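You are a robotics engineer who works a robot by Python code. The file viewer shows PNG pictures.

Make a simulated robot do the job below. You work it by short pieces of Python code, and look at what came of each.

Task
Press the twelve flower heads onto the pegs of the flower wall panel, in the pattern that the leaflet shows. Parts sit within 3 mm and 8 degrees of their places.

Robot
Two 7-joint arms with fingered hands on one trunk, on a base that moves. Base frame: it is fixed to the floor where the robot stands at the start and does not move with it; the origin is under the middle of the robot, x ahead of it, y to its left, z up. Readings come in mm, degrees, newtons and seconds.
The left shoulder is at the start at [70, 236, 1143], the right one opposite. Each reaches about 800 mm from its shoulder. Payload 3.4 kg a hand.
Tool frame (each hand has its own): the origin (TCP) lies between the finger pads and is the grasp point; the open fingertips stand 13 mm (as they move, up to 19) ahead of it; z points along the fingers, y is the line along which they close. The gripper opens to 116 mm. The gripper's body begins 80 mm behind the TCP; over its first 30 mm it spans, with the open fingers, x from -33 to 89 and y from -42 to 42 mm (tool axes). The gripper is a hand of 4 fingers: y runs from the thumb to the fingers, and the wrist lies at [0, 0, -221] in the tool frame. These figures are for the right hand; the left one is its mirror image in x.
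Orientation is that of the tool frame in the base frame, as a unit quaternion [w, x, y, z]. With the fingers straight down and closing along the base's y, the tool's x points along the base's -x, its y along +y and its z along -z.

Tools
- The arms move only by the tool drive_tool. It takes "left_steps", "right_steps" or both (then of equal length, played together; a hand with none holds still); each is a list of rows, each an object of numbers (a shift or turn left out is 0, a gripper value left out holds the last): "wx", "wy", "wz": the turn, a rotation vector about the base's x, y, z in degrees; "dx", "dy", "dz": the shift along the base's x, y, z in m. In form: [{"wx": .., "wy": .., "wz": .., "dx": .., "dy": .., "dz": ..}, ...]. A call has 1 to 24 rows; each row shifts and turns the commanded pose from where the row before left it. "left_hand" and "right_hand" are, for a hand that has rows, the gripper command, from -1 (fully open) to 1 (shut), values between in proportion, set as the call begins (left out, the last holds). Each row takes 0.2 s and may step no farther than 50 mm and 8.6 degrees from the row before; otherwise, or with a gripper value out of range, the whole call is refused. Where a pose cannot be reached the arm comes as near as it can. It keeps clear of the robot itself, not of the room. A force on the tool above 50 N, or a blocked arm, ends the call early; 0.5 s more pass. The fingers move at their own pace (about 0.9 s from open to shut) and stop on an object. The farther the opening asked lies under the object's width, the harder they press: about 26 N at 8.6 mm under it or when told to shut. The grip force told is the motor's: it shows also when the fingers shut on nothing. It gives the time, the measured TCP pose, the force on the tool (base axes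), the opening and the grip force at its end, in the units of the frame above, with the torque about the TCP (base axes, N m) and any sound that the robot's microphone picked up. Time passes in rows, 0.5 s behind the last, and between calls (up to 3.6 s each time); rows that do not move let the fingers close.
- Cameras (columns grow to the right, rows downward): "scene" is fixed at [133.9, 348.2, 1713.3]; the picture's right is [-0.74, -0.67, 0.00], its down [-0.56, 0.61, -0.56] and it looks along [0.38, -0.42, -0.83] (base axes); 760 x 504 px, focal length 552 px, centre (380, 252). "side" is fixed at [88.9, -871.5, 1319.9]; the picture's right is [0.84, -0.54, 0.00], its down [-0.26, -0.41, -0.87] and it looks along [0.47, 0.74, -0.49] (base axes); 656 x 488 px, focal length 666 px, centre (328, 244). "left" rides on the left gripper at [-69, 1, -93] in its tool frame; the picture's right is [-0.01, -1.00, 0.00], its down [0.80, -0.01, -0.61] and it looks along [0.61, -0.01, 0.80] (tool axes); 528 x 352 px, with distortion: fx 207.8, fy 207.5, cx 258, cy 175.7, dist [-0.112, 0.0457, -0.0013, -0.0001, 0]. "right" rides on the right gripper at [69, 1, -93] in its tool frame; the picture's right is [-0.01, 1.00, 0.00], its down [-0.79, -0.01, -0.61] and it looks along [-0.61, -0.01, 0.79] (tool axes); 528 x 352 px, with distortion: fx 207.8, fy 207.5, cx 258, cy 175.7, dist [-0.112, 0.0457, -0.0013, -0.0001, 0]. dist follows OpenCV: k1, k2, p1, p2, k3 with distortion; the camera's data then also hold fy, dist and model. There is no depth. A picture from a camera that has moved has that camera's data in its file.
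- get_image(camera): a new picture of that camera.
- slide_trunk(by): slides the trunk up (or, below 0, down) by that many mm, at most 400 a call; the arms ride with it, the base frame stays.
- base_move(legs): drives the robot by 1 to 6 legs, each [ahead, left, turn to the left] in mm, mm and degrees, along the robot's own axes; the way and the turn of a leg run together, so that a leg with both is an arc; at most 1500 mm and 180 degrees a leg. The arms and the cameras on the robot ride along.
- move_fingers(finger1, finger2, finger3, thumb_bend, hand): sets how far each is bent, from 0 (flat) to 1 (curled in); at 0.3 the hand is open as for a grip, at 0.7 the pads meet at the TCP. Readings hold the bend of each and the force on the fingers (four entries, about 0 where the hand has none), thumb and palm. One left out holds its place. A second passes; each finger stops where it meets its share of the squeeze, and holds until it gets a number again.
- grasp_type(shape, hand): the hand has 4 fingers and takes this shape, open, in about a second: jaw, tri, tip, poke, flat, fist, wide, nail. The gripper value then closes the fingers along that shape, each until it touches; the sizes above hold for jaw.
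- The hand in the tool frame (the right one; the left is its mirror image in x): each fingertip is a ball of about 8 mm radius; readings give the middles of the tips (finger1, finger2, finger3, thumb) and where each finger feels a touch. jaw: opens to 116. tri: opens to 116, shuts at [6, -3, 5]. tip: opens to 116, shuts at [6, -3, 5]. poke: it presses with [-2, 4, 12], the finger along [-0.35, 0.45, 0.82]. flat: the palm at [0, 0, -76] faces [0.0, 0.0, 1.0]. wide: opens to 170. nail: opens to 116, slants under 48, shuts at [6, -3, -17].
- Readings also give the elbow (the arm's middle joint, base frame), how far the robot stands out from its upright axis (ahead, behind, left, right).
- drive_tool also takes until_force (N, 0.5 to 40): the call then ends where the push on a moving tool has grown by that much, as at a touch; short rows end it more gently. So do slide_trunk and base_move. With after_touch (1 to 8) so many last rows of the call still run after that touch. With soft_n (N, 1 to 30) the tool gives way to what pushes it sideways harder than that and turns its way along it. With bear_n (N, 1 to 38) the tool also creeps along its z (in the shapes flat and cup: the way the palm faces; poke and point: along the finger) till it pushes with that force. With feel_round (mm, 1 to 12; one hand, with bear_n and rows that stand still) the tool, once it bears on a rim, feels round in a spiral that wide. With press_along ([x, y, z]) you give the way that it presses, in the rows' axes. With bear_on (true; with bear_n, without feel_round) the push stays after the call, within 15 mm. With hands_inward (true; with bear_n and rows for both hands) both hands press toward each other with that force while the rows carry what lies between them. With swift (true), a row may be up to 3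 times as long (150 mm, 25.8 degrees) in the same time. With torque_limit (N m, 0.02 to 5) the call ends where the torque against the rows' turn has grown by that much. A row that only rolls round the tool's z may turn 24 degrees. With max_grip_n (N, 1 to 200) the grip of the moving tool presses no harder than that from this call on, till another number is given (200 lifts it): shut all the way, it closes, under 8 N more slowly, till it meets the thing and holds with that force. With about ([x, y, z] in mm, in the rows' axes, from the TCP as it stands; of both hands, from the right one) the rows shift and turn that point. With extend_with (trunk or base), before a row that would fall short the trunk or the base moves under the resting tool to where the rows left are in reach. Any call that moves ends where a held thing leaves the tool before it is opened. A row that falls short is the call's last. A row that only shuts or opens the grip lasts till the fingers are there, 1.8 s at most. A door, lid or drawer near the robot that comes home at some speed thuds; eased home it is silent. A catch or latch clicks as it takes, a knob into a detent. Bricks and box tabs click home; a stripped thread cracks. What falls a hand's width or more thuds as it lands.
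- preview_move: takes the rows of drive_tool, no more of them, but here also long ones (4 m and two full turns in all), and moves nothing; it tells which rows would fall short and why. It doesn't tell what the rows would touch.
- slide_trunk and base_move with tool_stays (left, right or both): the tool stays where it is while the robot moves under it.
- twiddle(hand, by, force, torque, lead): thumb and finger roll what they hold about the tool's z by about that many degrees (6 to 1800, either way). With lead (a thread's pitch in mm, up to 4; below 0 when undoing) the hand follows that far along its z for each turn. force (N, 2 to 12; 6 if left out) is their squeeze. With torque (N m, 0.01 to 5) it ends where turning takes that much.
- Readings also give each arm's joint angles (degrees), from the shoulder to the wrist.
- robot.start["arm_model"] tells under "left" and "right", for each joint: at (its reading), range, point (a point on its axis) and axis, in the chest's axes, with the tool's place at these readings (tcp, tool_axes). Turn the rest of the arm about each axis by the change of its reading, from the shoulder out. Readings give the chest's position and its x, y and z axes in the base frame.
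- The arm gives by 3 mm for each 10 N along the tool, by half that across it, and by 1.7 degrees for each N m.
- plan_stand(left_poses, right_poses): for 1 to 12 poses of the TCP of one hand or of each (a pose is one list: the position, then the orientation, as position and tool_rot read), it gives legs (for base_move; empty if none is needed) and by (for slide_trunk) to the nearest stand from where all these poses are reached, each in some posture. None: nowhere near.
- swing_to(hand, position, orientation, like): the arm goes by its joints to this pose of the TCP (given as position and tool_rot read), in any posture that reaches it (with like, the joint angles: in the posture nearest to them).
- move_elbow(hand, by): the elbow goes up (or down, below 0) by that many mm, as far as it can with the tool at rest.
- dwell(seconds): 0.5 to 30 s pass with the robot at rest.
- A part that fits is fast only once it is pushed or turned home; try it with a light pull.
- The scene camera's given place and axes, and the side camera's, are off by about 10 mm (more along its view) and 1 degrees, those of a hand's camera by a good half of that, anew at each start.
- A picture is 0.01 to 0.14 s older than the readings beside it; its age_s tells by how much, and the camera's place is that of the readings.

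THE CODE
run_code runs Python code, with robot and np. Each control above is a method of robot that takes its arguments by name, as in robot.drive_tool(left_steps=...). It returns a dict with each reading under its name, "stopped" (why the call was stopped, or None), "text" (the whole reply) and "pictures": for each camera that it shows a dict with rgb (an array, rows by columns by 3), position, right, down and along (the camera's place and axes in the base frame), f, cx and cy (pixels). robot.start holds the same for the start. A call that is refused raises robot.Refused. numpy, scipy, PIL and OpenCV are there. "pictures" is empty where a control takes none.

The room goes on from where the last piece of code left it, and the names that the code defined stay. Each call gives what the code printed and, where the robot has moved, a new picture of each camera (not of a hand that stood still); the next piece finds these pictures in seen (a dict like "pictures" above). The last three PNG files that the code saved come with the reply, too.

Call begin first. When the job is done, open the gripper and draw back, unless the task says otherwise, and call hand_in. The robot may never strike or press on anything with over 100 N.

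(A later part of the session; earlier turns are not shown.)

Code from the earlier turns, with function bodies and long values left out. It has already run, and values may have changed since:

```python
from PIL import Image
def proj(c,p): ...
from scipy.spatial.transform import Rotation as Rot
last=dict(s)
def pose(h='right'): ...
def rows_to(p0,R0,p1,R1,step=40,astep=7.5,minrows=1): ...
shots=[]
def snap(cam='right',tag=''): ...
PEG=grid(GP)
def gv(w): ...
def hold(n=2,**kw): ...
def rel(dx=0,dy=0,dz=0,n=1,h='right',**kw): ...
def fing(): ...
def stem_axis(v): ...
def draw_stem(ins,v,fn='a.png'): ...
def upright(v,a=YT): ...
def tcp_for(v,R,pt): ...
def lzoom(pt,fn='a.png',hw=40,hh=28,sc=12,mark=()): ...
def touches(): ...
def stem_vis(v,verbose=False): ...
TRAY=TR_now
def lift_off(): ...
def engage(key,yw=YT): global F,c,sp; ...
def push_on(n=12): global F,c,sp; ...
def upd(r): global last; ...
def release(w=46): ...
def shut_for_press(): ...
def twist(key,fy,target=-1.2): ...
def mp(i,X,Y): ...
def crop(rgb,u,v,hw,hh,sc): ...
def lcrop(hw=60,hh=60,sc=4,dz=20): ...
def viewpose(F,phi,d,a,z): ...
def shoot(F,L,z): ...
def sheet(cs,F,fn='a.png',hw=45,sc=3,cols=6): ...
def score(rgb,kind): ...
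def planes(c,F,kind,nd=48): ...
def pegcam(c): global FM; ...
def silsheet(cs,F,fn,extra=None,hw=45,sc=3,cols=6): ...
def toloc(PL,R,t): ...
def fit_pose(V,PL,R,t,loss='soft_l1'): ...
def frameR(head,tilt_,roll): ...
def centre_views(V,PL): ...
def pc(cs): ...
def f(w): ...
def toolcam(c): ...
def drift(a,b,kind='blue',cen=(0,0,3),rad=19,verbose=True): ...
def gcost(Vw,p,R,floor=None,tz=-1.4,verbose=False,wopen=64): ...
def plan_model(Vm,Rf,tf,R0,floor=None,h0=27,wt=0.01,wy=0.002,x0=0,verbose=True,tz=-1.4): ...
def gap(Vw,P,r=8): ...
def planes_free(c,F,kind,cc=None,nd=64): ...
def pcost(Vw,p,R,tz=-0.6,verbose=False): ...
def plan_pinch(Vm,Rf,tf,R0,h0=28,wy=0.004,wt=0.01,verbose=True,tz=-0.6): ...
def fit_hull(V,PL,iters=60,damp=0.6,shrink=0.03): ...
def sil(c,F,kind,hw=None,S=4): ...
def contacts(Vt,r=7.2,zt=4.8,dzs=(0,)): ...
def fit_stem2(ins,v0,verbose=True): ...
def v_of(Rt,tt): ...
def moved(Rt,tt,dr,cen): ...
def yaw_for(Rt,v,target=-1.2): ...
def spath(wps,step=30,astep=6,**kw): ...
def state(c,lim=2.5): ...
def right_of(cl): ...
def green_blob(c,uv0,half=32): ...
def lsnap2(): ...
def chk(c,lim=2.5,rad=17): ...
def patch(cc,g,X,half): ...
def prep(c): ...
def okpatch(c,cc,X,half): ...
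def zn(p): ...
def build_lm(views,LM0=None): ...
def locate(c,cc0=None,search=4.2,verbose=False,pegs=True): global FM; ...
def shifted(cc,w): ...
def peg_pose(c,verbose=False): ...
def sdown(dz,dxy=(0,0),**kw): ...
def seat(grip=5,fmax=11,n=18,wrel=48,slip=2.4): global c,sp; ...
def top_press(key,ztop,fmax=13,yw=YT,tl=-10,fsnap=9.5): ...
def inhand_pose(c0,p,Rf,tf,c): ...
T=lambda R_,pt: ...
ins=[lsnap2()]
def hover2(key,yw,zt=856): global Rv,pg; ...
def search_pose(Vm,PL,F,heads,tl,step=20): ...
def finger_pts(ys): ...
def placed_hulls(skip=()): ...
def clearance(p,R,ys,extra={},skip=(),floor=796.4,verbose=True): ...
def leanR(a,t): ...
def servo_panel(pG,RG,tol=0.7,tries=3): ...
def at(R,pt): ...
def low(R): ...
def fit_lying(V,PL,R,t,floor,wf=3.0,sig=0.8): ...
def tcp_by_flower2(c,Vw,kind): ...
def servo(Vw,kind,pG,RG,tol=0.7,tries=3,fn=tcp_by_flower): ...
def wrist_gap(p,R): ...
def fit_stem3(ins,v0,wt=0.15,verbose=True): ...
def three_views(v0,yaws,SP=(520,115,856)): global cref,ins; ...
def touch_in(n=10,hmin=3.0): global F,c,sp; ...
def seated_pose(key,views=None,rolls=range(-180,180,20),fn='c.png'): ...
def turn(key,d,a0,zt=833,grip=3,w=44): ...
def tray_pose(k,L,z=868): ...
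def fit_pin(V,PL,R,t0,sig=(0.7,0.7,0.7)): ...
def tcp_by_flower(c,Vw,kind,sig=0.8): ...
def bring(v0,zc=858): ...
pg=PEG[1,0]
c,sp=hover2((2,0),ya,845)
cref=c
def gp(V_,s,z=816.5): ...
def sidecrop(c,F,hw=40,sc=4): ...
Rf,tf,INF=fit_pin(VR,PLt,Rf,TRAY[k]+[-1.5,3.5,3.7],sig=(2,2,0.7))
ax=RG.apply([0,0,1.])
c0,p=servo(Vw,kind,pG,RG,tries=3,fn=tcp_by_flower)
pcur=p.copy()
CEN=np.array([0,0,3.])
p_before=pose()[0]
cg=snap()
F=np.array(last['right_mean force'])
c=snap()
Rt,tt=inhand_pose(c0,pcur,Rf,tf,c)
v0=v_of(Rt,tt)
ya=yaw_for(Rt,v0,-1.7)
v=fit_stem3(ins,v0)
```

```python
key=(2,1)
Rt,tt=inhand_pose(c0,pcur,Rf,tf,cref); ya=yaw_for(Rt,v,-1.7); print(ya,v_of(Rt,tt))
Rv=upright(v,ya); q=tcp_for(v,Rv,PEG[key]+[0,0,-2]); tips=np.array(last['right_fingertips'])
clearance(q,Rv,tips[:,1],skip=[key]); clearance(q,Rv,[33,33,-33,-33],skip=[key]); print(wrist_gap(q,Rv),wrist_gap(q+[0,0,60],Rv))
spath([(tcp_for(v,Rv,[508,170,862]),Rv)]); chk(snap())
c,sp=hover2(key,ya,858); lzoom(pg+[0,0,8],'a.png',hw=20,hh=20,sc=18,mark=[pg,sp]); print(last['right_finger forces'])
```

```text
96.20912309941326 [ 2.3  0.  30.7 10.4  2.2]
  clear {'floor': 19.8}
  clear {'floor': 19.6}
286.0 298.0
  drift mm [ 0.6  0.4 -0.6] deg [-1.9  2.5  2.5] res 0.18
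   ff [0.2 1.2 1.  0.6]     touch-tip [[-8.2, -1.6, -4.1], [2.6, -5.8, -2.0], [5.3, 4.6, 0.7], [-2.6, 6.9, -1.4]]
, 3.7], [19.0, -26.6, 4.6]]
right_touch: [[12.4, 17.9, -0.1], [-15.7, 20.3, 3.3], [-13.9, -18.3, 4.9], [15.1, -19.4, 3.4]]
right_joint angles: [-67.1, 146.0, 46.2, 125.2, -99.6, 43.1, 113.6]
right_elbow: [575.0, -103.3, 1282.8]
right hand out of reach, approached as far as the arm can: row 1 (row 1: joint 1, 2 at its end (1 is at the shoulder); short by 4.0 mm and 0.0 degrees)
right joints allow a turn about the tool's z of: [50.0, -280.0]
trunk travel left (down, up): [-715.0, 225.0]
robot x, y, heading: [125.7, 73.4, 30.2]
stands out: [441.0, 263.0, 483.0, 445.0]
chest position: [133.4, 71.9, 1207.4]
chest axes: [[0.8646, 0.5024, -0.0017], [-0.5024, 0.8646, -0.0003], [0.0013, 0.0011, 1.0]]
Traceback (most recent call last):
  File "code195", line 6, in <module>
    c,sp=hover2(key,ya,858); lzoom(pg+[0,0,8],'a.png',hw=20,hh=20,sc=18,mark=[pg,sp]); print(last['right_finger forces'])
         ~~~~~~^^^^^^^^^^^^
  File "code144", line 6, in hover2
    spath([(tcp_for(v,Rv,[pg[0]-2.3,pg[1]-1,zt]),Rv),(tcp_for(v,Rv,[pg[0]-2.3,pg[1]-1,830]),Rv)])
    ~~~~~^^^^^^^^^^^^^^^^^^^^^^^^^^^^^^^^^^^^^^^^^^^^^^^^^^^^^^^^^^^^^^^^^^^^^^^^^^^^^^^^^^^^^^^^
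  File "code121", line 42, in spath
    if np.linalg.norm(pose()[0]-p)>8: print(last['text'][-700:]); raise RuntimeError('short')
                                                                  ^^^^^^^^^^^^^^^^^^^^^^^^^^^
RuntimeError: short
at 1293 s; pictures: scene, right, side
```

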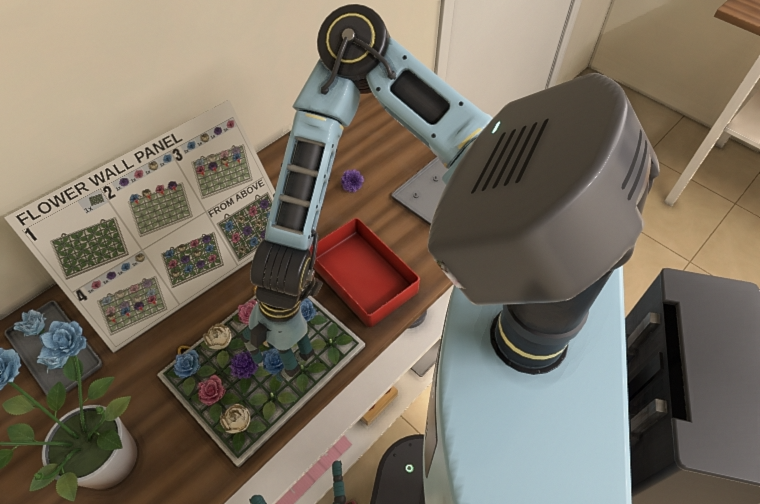

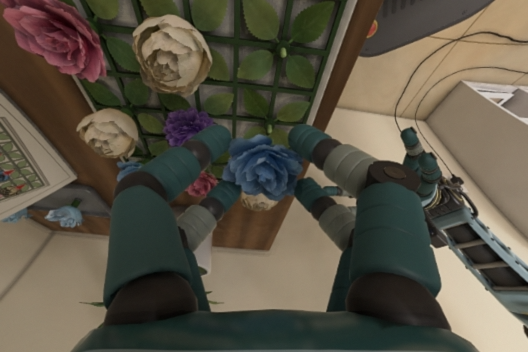

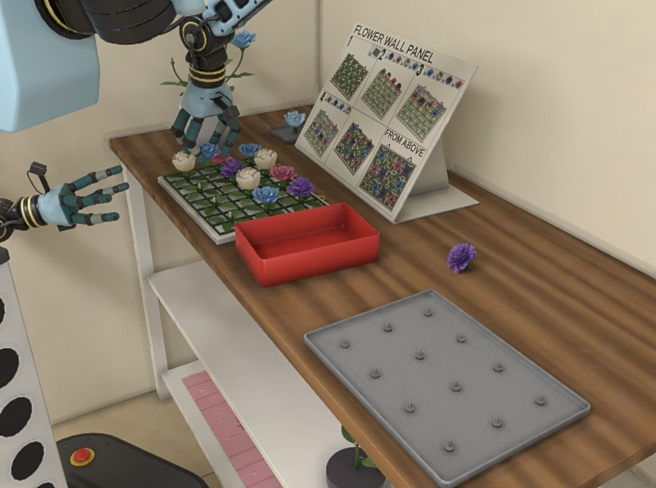

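```python
upd(robot.move_elbow(hand='right',by=-90)); print(last['right_joint angles'],last['right_elbow'],pose()[0]); chk(snap())
print(PEG.round(1)[:,:,:2].tolist()); print({k_:V_.mean(0).round(0).tolist() for k_,V_ in placed_hulls([key]).items()}); print(q)
p,R=pose(); print(robot.preview_move(right_steps=rows_to(p,R,q+[0,0,55],Rv,20,6)+rows_to(q+[0,0,55],Rv,q,Rv,20,6))['text'][:300])
```

```text
[-67.2, 146.0, 46.1, 125.3, -99.8, 43.0, 113.7] [575.5, -103.0, 1280.7] [501.4 186.4 890. ]
  drift mm [ 0.6  0.3 -0.6] deg [-1.9  2.6  2.4] res 0.19
   ff [0.3 1.2 0.9 0.6]     touch-tip [[-7.0, -1.9, -3.8], [2.4, -5.4, -2.2], [6.0, 4.5, 0.9], [-3.0, 6.7, -2.3]]
[[[640.3, 289.2], [638.8, 219.5], [637.3, 149.7], [635.8, 79.9]], [[570.4, 290.8], [568.8, 221.0], [567.3, 151.2], [565.8, 81.4]], [[500.4, 292.3], [498.9, 222.5], [497.3, 152.7], [495.8, 82.9]]]
{(0, 3): [635.0, 80.0, 827.0], (0, 2): [638.0, 149.0, 829.0], (0, 1): [639.0, 219.0, 835.0], (0, 0): [641.0, 288.0, 829.0], (1, 3): [566.0, 80.0, 829.0], (1, 2): [567.0, 151.0, 835.0], (1, 1): [568.0, 221.0, 827.0], (1, 0): [571.0, 290.0, 829.0], (2, 0): [500.0, 292.0, 835.0]}
[498.8 218.  834.4]
right hand would fall short: row 1, 2, 3, 4, 5 (row 1: joint 1, 2 at its end (1 is at the shoulder); short by 15.0 mm and 0.0 degrees; another posture of the arm reaches the last pose; with extend_with the robot looks for a place from which the rows are in reach)
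right fingertips at the last pose, a
at 1294 s; pictures: scene, side
```

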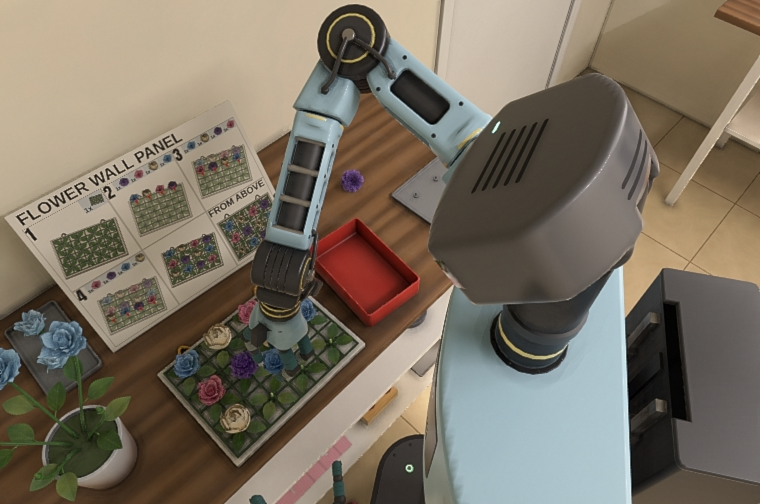

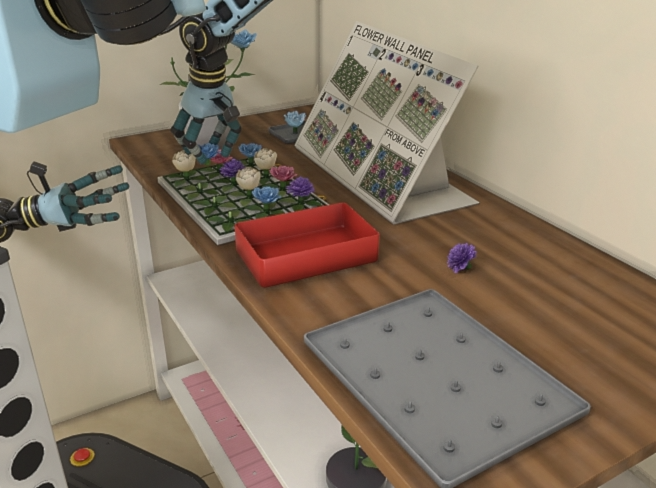

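```python
print(last['left_elbow'],last['left_joint angles'])
Pp,rp_=finger_pts([27,27,-27,-27]); print(Pp.shape,(Rv.apply(Pp)+q)[::max(1,len(Pp)//8)].round(0))
upd(robot.slide_trunk(by=-90,tool_stays='both')); print(last['stopped'],last['chest position'],last['left_position'],last['left_elbow'],last['right_joint angles'],pose()[0]); chk(snap())
p,R=pose(); print(robot.preview_move(right_steps=rows_to(p,R,q+[0,0,55],Rv,20,6)+rows_to(q+[0,0,55],Rv,q+[0,8,-6],Rv,20,6))['text'][:300])
```

```text
[-18.3, 453.2, 990.5] [-5.1, 44.0, -63.3, 84.3, -159.2, -58.5, -91.0]
(64, 3) [[474. 198. 824.]
 [453. 186. 866.]
 [470. 235. 833.]
 [448. 223. 874.]
 [470. 235. 833.]
 [498. 229. 872.]
 [474. 198. 824.]
 [502. 192. 863.]]
None [132.8, 70.0, 1120.8] [354.0, 290.8, 800.5] [-47.2, 488.7, 956.0] [-55.2, 140.8, 52.3, 129.1, -82.5, 51.1, 104.8] [501.4 186.3 889.9]
  drift mm [ 0.8  0.3 -0.7] deg [-2.   2.7  2.7] res 0.19
   ff [0.3 1.1 0.8 0.5]     touch-tip [[-8.4, -1.8, -4.3], [3.2, -6.5, -1.7], [5.8, 5.0, 1.7], [-3.3, 7.8, -1.6]]
right hand would fall short: row 5, 6 (row 5: joint 1, 2 at its end (1 is at the shoulder); short by 14.0 mm and 0.0 degrees; another posture of the arm reaches the last pose; with extend_with the robot looks for a place from which the rows are in reach)
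right fingertips at the last pose, as now ben
at 1296 s; pictures: scene, side
```

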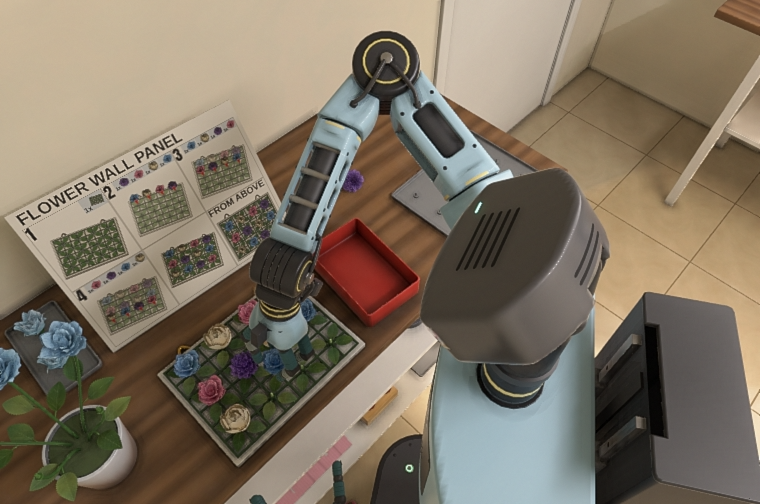

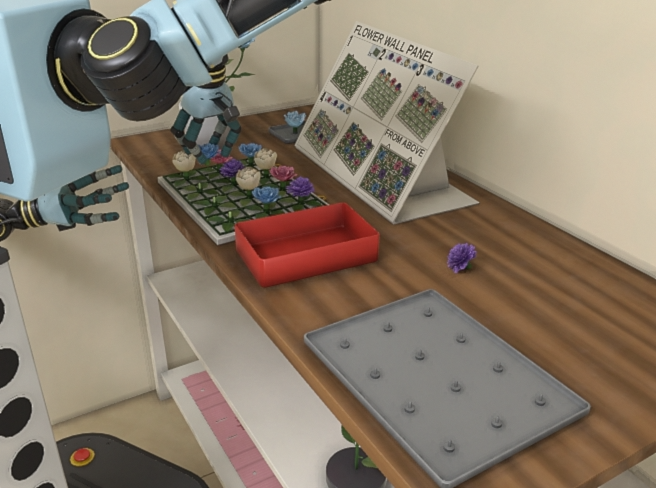

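```python
upd(robot.slide_trunk(by=-100,tool_stays='both')); print(last['stopped'],last['chest position'],last['left_position'],last['left_elbow'],last['right_joint angles'],pose()[0]); chk(snap())
p,R=pose(); print(robot.preview_move(right_steps=rows_to(p,R,q+[0,0,55],Rv,20,6)+rows_to(q+[0,0,55],Rv,q+[0,8,-6],Rv,20,6))['text'][:300])
clearance(q,Rv,np.abs(tips[:,1]),skip=[key]); clearance(q,Rv,[33,33,33,33],skip=[key])
```

```text
None [133.3, 71.3, 1020.4] [353.1, 289.2, 800.5] [-66.6, 521.6, 912.0] [-45.8, 136.7, 62.6, 126.4, -65.3, 64.1, 97.0] [501.1 186.5 890.6]
  drift mm [ 1.   0.3 -0.8] deg [-2.5  4.1  3.1] res 0.17
   ff [0.3 1.1 0.8 0.6]     touch-tip [None, [3.0, -6.1, -2.3], [6.1, 4.8, 1.2], [-1.9, 8.4, -2.6]]
every row is in reach
right fingertips at the last pose, as now bent (base frame): [[483.0, 206.0, 819.0], [473.0, 243.0, 826.0], [521.0, 247.0, 829.0], [528.0, 211.0, 820.0]]
  clear {(1, 2): 22.1, (1, 1): 10.4, (2, 0): 24.2, 'floor': 20.0}
  clear {(1, 2): 20.8, (1, 1): 5.4, (2, 0): 27.6, 'floor': 19.6}
at 1298 s; pictures: scene, side
```

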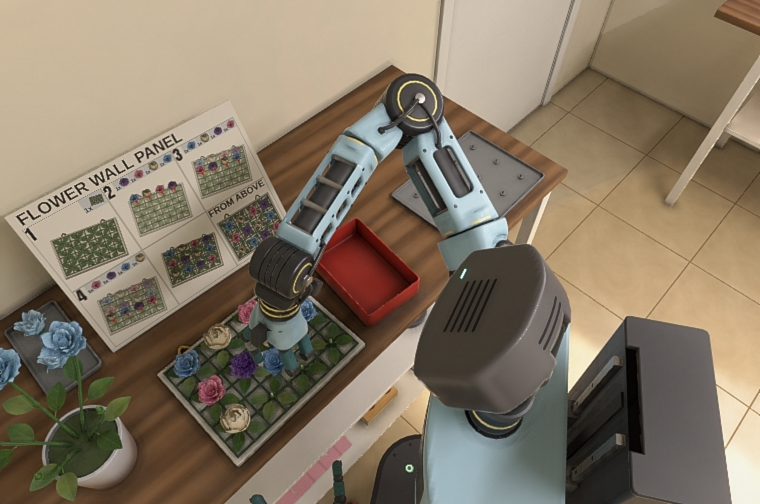

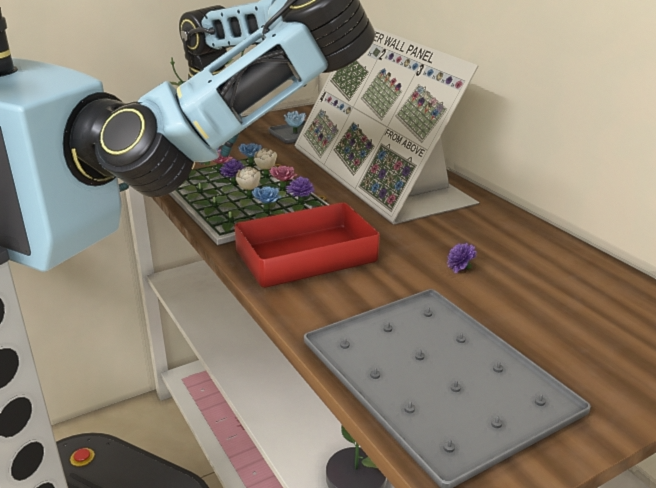

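```python
c=snap(); dr=drift(cref,c,cen=CEN,rad=17)
Rd=Rot.from_rotvec(np.radians(dr[3:])); a_=Rd.apply(stem_axis(v)); v_new=np.r_[CEN+Rd.apply(v[:3]-CEN)+dr[:3],np.degrees(np.arctan(a_[:2]/a_[2]))]; print(v,v_new)
v=v_new; cref=c
c,sp=hover2(key,ya,858); lzoom(pg+[0,0,8],'a.png',hw=20,hh=20,sc=18,mark=[pg,sp]); print(last['right_finger forces'],last['right_joint angles'])
```

```text
  drift mm [ 0.5 -0.1 -0.4] deg [-0.4  1.3  0.7] res 0.1
[ 2.4  0.5 30.1 13.1  2.1] [ 3.5  0.6 29.6 14.4  2.6]
   lm 6 pegs 1 w [2.64, 0.32, -0.05, 0.0, 0.02, -0.53] med 0.41
hover [ 0.3 -0.3 12.3]
      [-0.6 -0.7 10.7]
      [-0.3 -0.   8.8]
  drift mm [ 0. -0. -0.] deg [-0.2  0.5  0.4] res 0.07
[0.2, 1.1, 0.7, 0.1, 0.4, 0.0] [-50.1, 144.7, 59.3, 125.1, -72.1, 55.3, 103.6]
at 1301 s; pictures: scene, right, side, a.png
```

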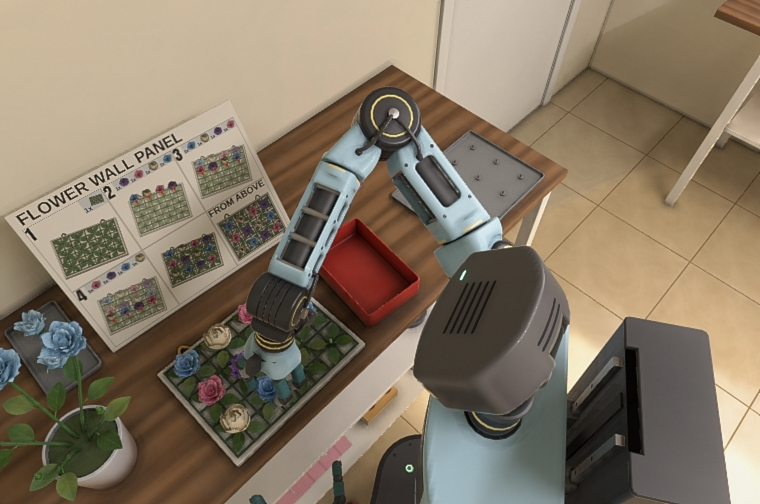

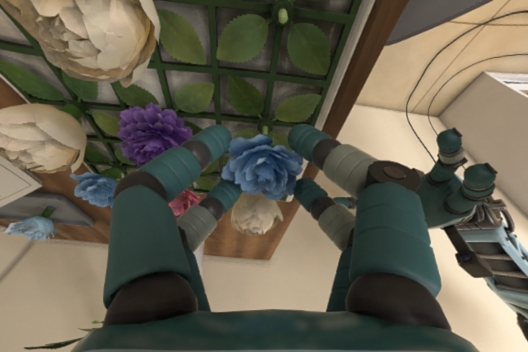

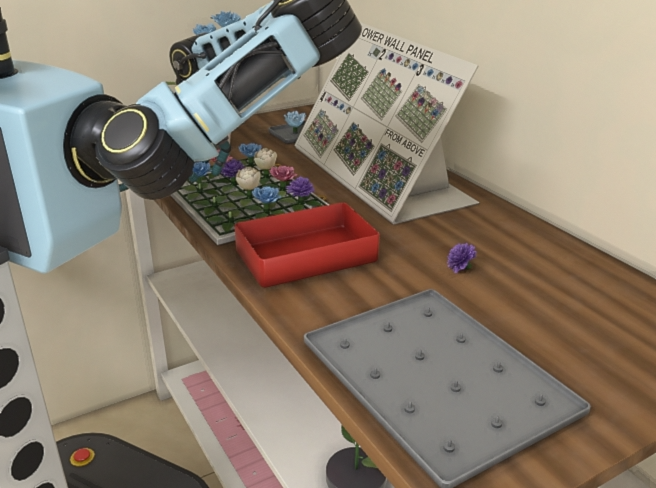

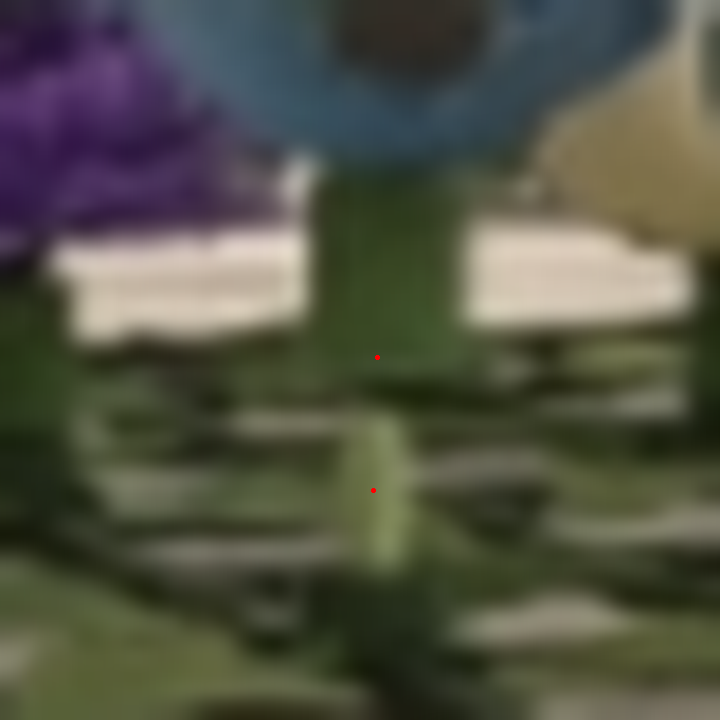

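```python
v[:3]+=Rv.inv().apply(np.array([-0.42,-0.9,0])*0.5)
c,sp=stem_vis(v); cref=c; touch_in()
```

```text
stem [ 0.1 -0.8  7.6] F [-0.1  0.1 -0.7] ff [0.2 1.1 0.8 0.5] drift [ 0. -0. -0.] [-0. -0.  0.]
stem [-0.4 -0.4  6. ] F [-0.1  0.3 -0.2] ff [0.2 1.2 0.7 0.4] drift [ 0. -0. -0.] [-0.  0. -0.]
stem [-0.6 -0.1  5.2] F [0.2 0.3 0.2] ff [0.5 1.2 1.3 0.6] drift [-0.1  0.  -0.1] [ 0. -0.  3.]
stem [-0.6  0.1  4.9] F [0.1 0.2 0.2] ff [0.5 1.4 1.5 0.5] drift [ 0.5  0.1 -0.9] [1. 0. 4.]
at 1304 s; pictures: scene, right, side, a.png
```

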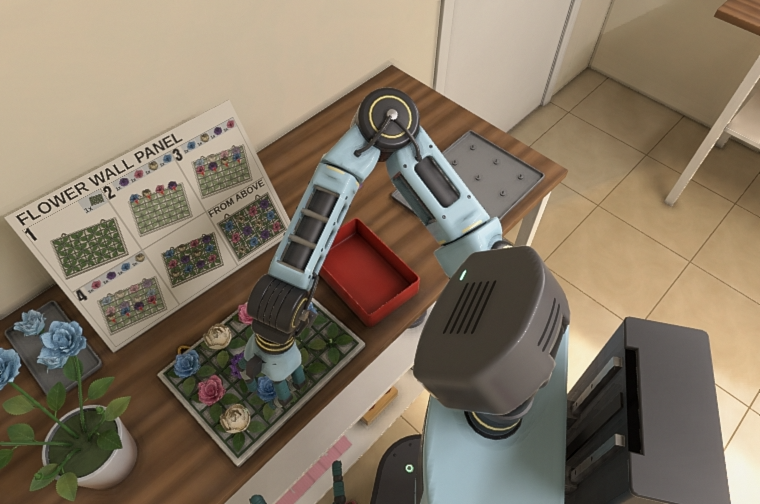

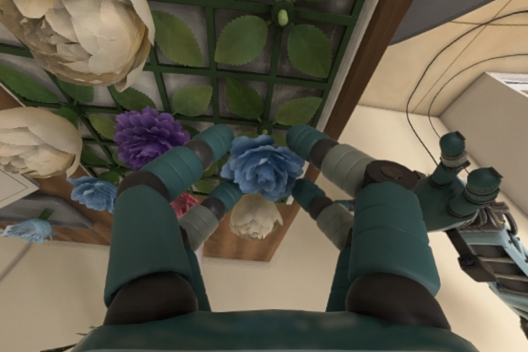

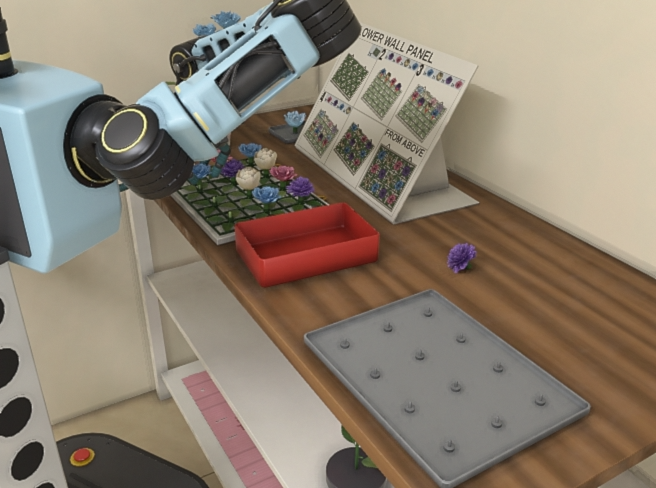

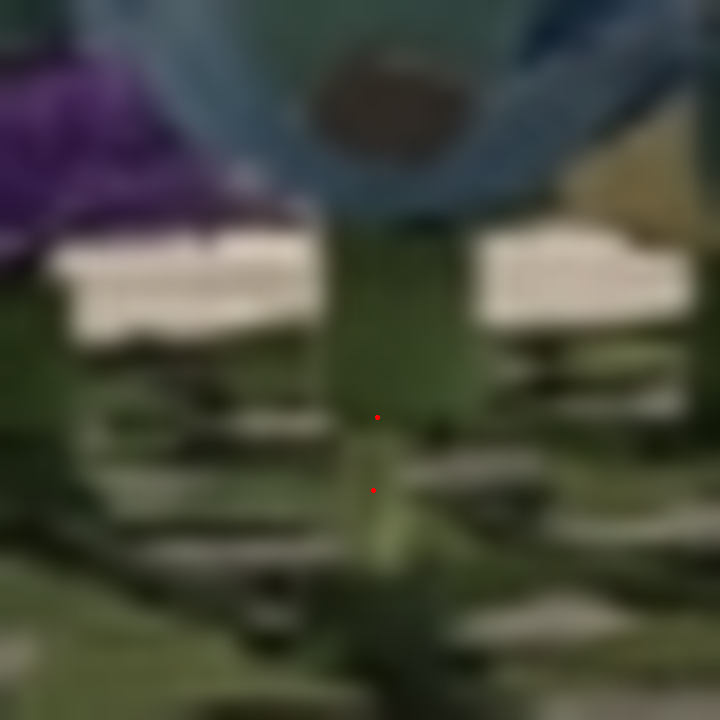

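```python
rel(0,0,3.2); rel(0.42*1.6,0.9*1.6,0); hold(1)
def upd_v():
    global v,cref
    c=snap(); dr=drift(cref,c,cen=CEN,rad=17); Rd=Rot.from_rotvec(np.radians(dr[3:])); a_=Rd.apply(stem_axis(v)); v=np.r_[CEN+Rd.apply(v[:3]-CEN)+dr[:3],np.degrees(np.arctan(a_[:2]/a_[2]))]; cref=c; print('v',v.round(2))
upd_v(); c,sp=stem_vis(v,True); print(sp-pg,pose()[1].apply(stem_axis(v)).round(3)); touches(); print(last['right_finger forces'])
lzoom(pg+[0,0,8],'a.png',hw=20,hh=20,sc=18,mark=[pg,sp])
u_=proj(c,pg); Image.fromarray(c['rgb'][90:220,190:340]).resize((900,780),Image.BICUBIC).save('b.png')
```

```text
drift mm [ 0.7  0.3 -1.3] deg [-0.6  1.2  4. ] res 0.23
v [ 5.1  1.8 28.1 15.4  4.3]
   lm 6 pegs 1 w [2.81, 1.24, 0.08, 0.06, 0.0, -0.51] med 0.31
[-1.3 -0.3  8.9] [-0. -0. -1.]
     touch-tip [[-5.8, -2.4, -5.7], [2.6, -6.7, -1.5], [5.4, 6.3, 0.3], [-3.1, 5.9, -5.4]]
[0.4, 1.1, 1.1, 0.0, 0.4, 0.0]
at 1306 s; pictures: scene, right, side, a.png, b.png
```

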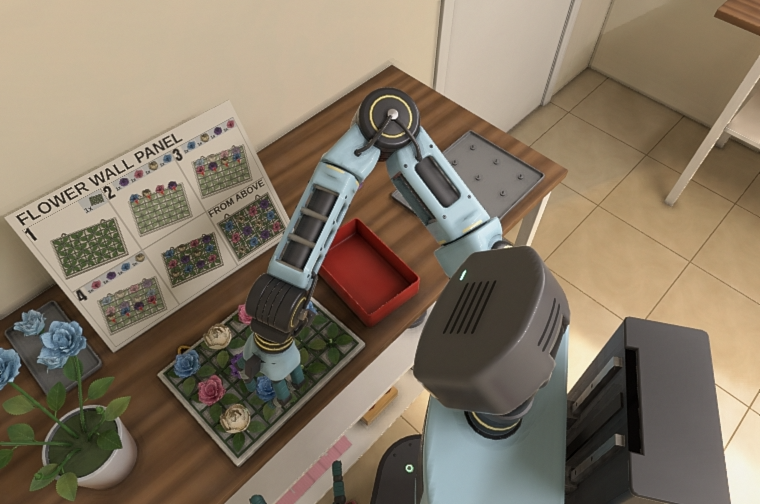

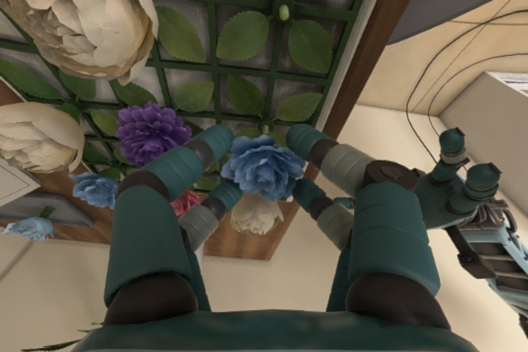

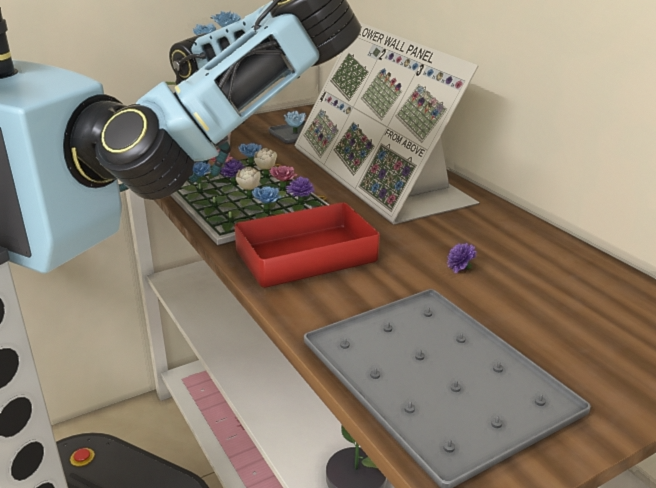

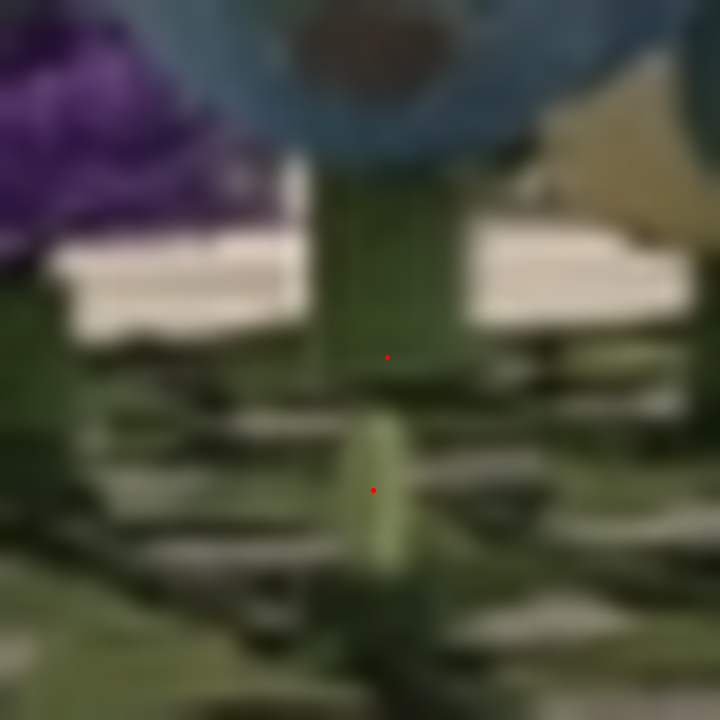

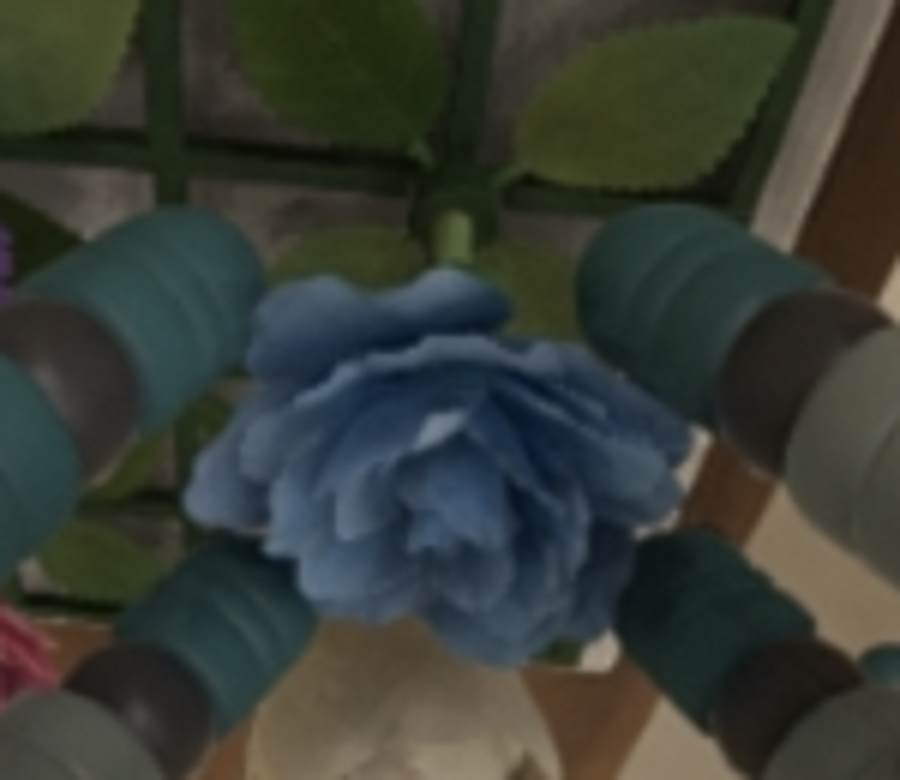

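```python
for it in range(3):
    e=(pg-sp)[:2]
    if np.linalg.norm(e)<0.45: break
    rel(e[0]*0.75,e[1]*0.75,-0.4); hold(1); c,sp=stem_vis(v); print(sp-pg)
im0=lzoom(pg+[0,0,8],'b.png',hw=20,hh=20,sc=18,mark=[pg,sp])
def touch_in2(n=10,hmin=3.0,tol=0.4):
    global c,sp,F
    for it in range(n):
        e=(pg-sp)[:2]; h=sp[2]-pg[2]
        c,sp,F,dr=sdown(0.9,e*0.5 if (h>5.8 and np.linalg.norm(e)>tol) else (0,0))
        if F[2]>0.75 or np.linalg.norm(dr[:3])>0.6 or sp[2]-pg[2]<hmin: break
    return lzoom(pg+[0,0,8],'a.png',hw=20,hh=20,sc=18,mark=[pg,sp])
touch_in2()
```

```text
[ 0.3 -0.3  7.4]
stem [ 0.3 -0.3  7.5] F [ 0.6  0.1 -0.1] ff [0.4 1.  1.2 0.4] drift [-0.  0.  0.] [-0. -0.  0.]
stem [-0.1 -0.1  5.8] F [ 0.2  0.2 -0.3] ff [0.4 1.2 1.  0.4] drift [ 0. -0. -0.] [0. 0. 0.]
stem [ 0.3 -0.6  5.3] F [ 0.3 -0.6  0.2] ff [0.4 1.1 1.  0.3] drift [-0. -0.  0.] [ 0. -0.  0.]
stem [-0.2 -0.   4.3] F [ 0.3  0.2 -0.2] ff [0.3 1.3 0.9 0.6] drift [ 2.1  1.  -4. ] [-6.  8.  7.]
at 1310 s; pictures: scene, right, side, b.png, a.png
```

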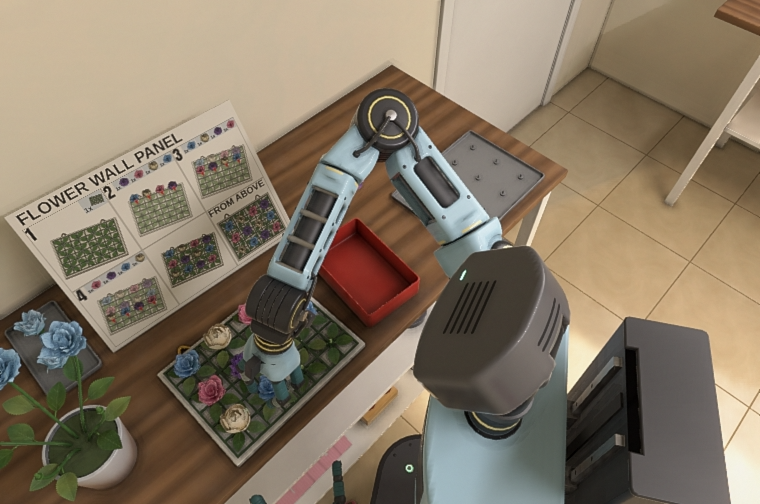

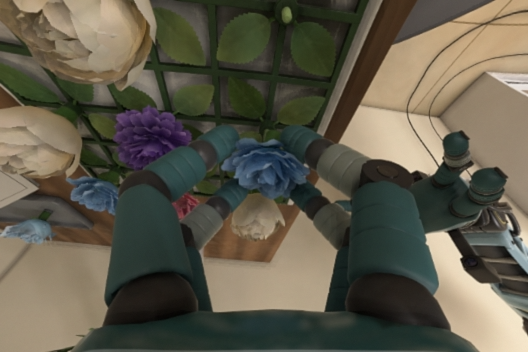

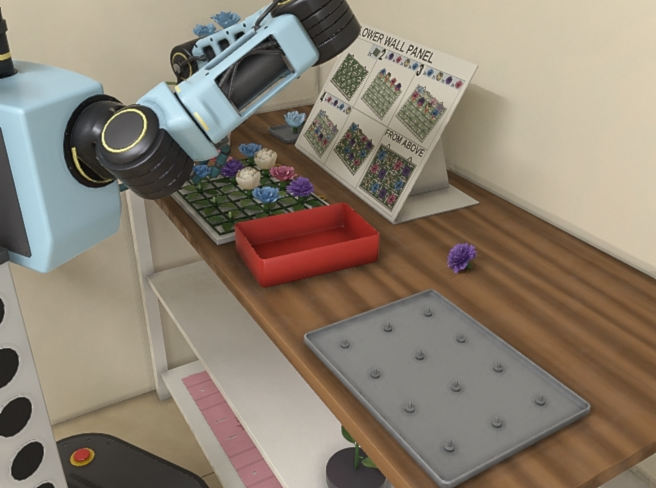

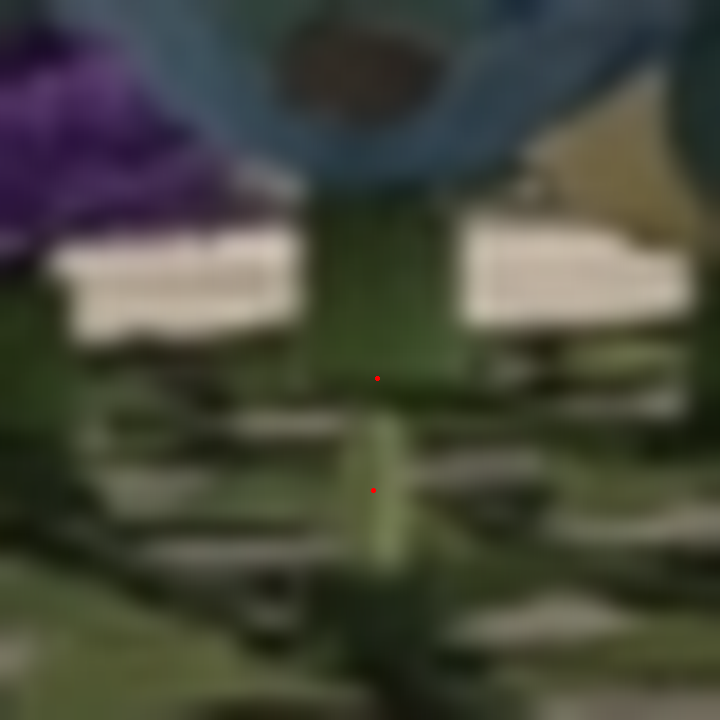

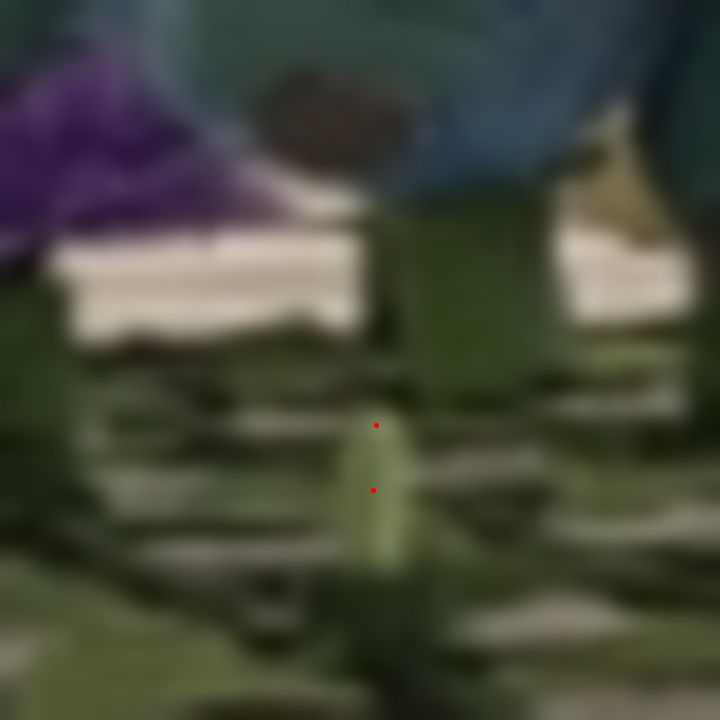

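```python
rel(0,0,6,n=2); rel(0,0,42,n=4); upd_v(); touches(); print(last['right_finger forces'])
cg=snap()
R_=upright(v,96); spath([(tcp_for(v,R_,[505,170,858]),R_)],astep=4,step=20); chk(snap())
print(last['right_joint angles'])
print(TRAY)
```

```text
drift mm [ 1.4  0.6 -3.9] deg [-2.5  5.6  8. ] res 0.6
v [ 8.6  4.3 23.4 20.2  9.5]
     touch-tip [None, [2.9, -5.0, -4.3], [5.7, 3.5, -0.2], [-3.5, 1.7, -8.1]]
[0.2, 1.4, 0.8, 0.0, 0.9, 0.0]
  drift mm [ 0.   0.  -0.1] deg [-0.6  0.4  0.2] res 0.09
   ff [0.1 1.3 0.8 0.7]     touch-tip [None, [2.4, -5.1, -5.1], [5.3, 4.3, 1.0], [-4.0, 1.8, -6.5]]
[-40.8, 128.2, 57.8, 138.0, -77.8, 58.1, 104.2]
[[[ 616.7 -307.1  783.8]
  [ 616.7 -376.4  783.8]
  [ 616.7 -445.7  783.8]
  [ 616.7 -515.   783.8]]

 [[ 547.4 -307.1  783.8]
  [ 547.4 -376.4  783.8]
  [ 547.4 -445.7  783.8]
  [ 547.4 -515.   783.8]]

 [[ 478.1 -307.1  783.8]
  [ 478.1 -376.4  783.8]
  [ 478.1 -445.7  783.8]
  [ 478.1 -515.   783.8]]]
at 1313 s; pictures: scene, right, side
```

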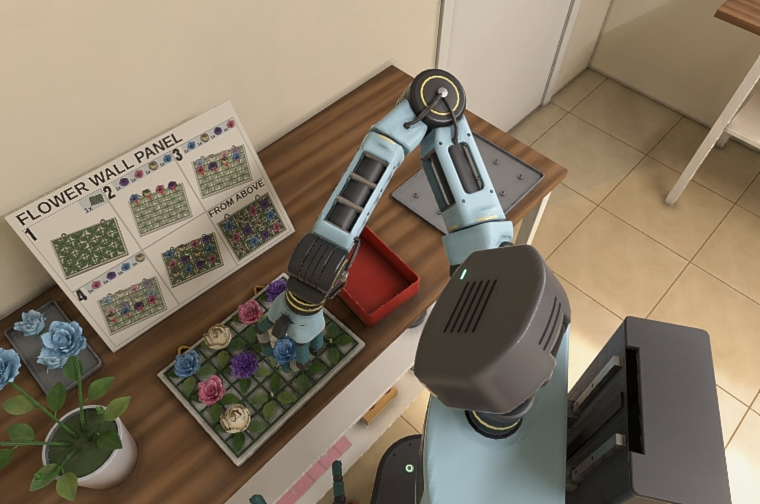

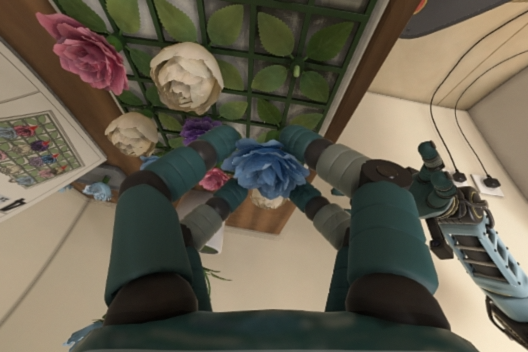

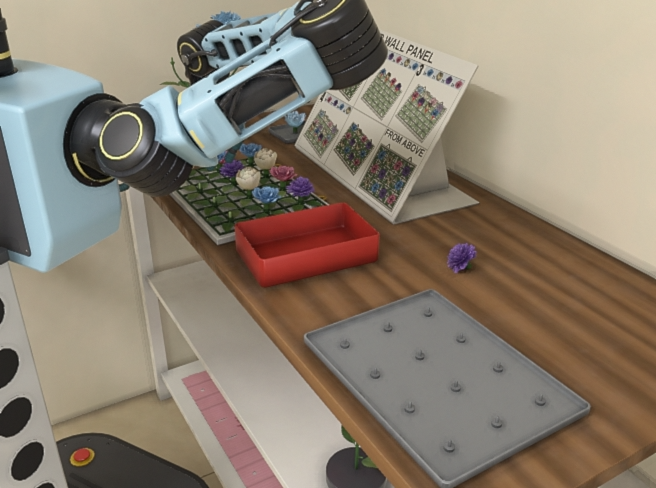

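```python
v0=v.copy(); SP=(515,130,858)
p,R=pose(); rows=[]
for a_ in (40,96,150):
    R_=upright(v0,a_); q_=tcp_for(v0,R_,SP); rows_=rows_to(p,R,q_,R_,60,20); rows+=rows_; p,R=q_,R_
print(len(rows),robot.preview_move(right_steps=rows)['text'][:400])
```

```text
9 every row is in reach
right fingertips at the last pose, as now bent (base frame): [[521.0, 110.0, 870.0], [486.0, 122.0, 882.0], [507.0, 156.0, 889.0], [540.0, 141.0, 876.0]]
at 1313 s; pictures: scene, side
```

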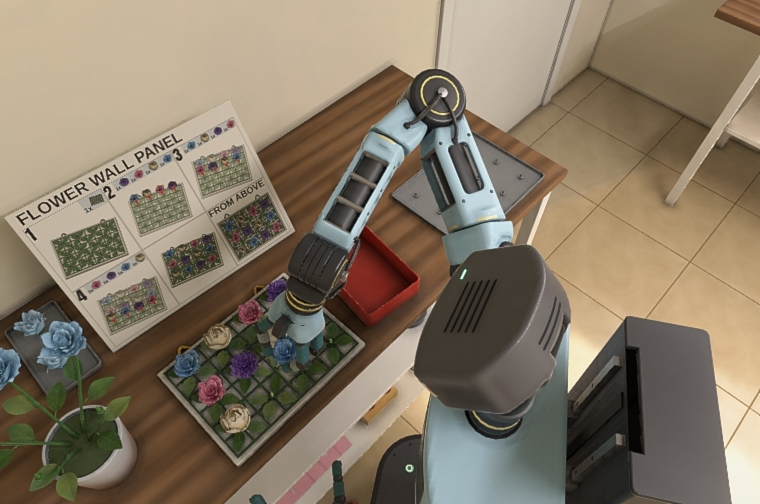

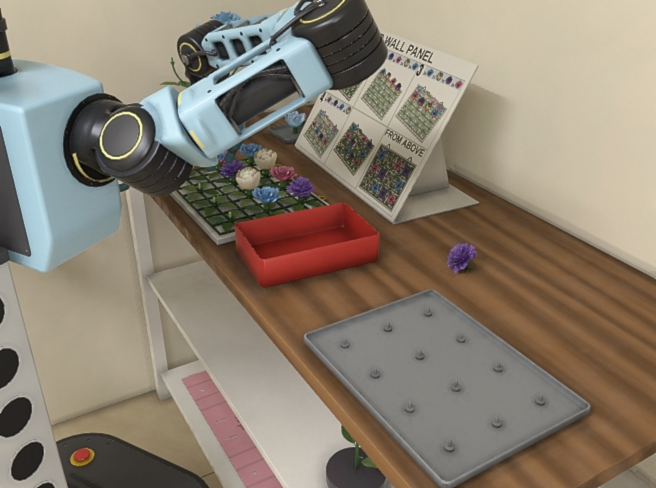

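```python
ins=[]
for a_ in (45,100,155):
    R_=upright(v0,a_); spath([(tcp_for(v0,R_,SP),R_)],astep=4,step=20); hold(1); ins.append(lsnap2()); cref=shots[-2]; chk(cref)
v=fit_stem3(ins,v0); draw_stem(ins,v,'a.png')
```

```text
lm 14 pegs 2 w [2.88, 1.73, 0.07, 0.07, 0.22, -0.55] med 0.32
  drift mm [ 0.1 -0.  -0.6] deg [-1.9  1.7  0.4] res 0.24
   ff [0.1 1.1 0.7 0.7]     touch-tip [None, [2.2, -4.2, -5.3], [5.1, 4.9, 1.1], [-3.8, 2.2, -6.7]]
   lm 7 pegs 1 w [0.71, 0.62, -0.3, -0.1, -0.06, -0.51] med 0.22
  drift mm [ 0.2  0.2 -1.2] deg [-3.5  2.5  0.6] res 0.17
   ff [0.1 0.9 0.5 0.7]     touch-tip [None, [1.8, -3.6, -6.2], [6.1, 5.0, 1.3], [-4.0, 1.9, -7.5]]
   lm 14 pegs 2 w [2.26, 0.05, 0.04, -0.13, 0.02, -0.55] med 0.28
  drift mm [-1.7  0.1 -0.3] deg [-5.8  2.   0.7] res 0.46
   ff [0.1 0.7 0.5 0.6]     touch-tip [None, [2.8, -4.4, -5.9], [6.6, 4.1, 1.6], [-5.2, 2.3, -7.0]]
stem [10.25, 7.57, 21.81, 24.16, 18.8] model [8.6, 4.3, 23.4, 20.2, 9.5] r 4.9 n [38, 43, 30] off [-0.1, -0.1, -0.7, 0.0, 0.1, 0.0, -0.1, -0.0, 0.5, -0.5, -0.3]
at 1324 s; pictures: scene, right, side, a.png
```

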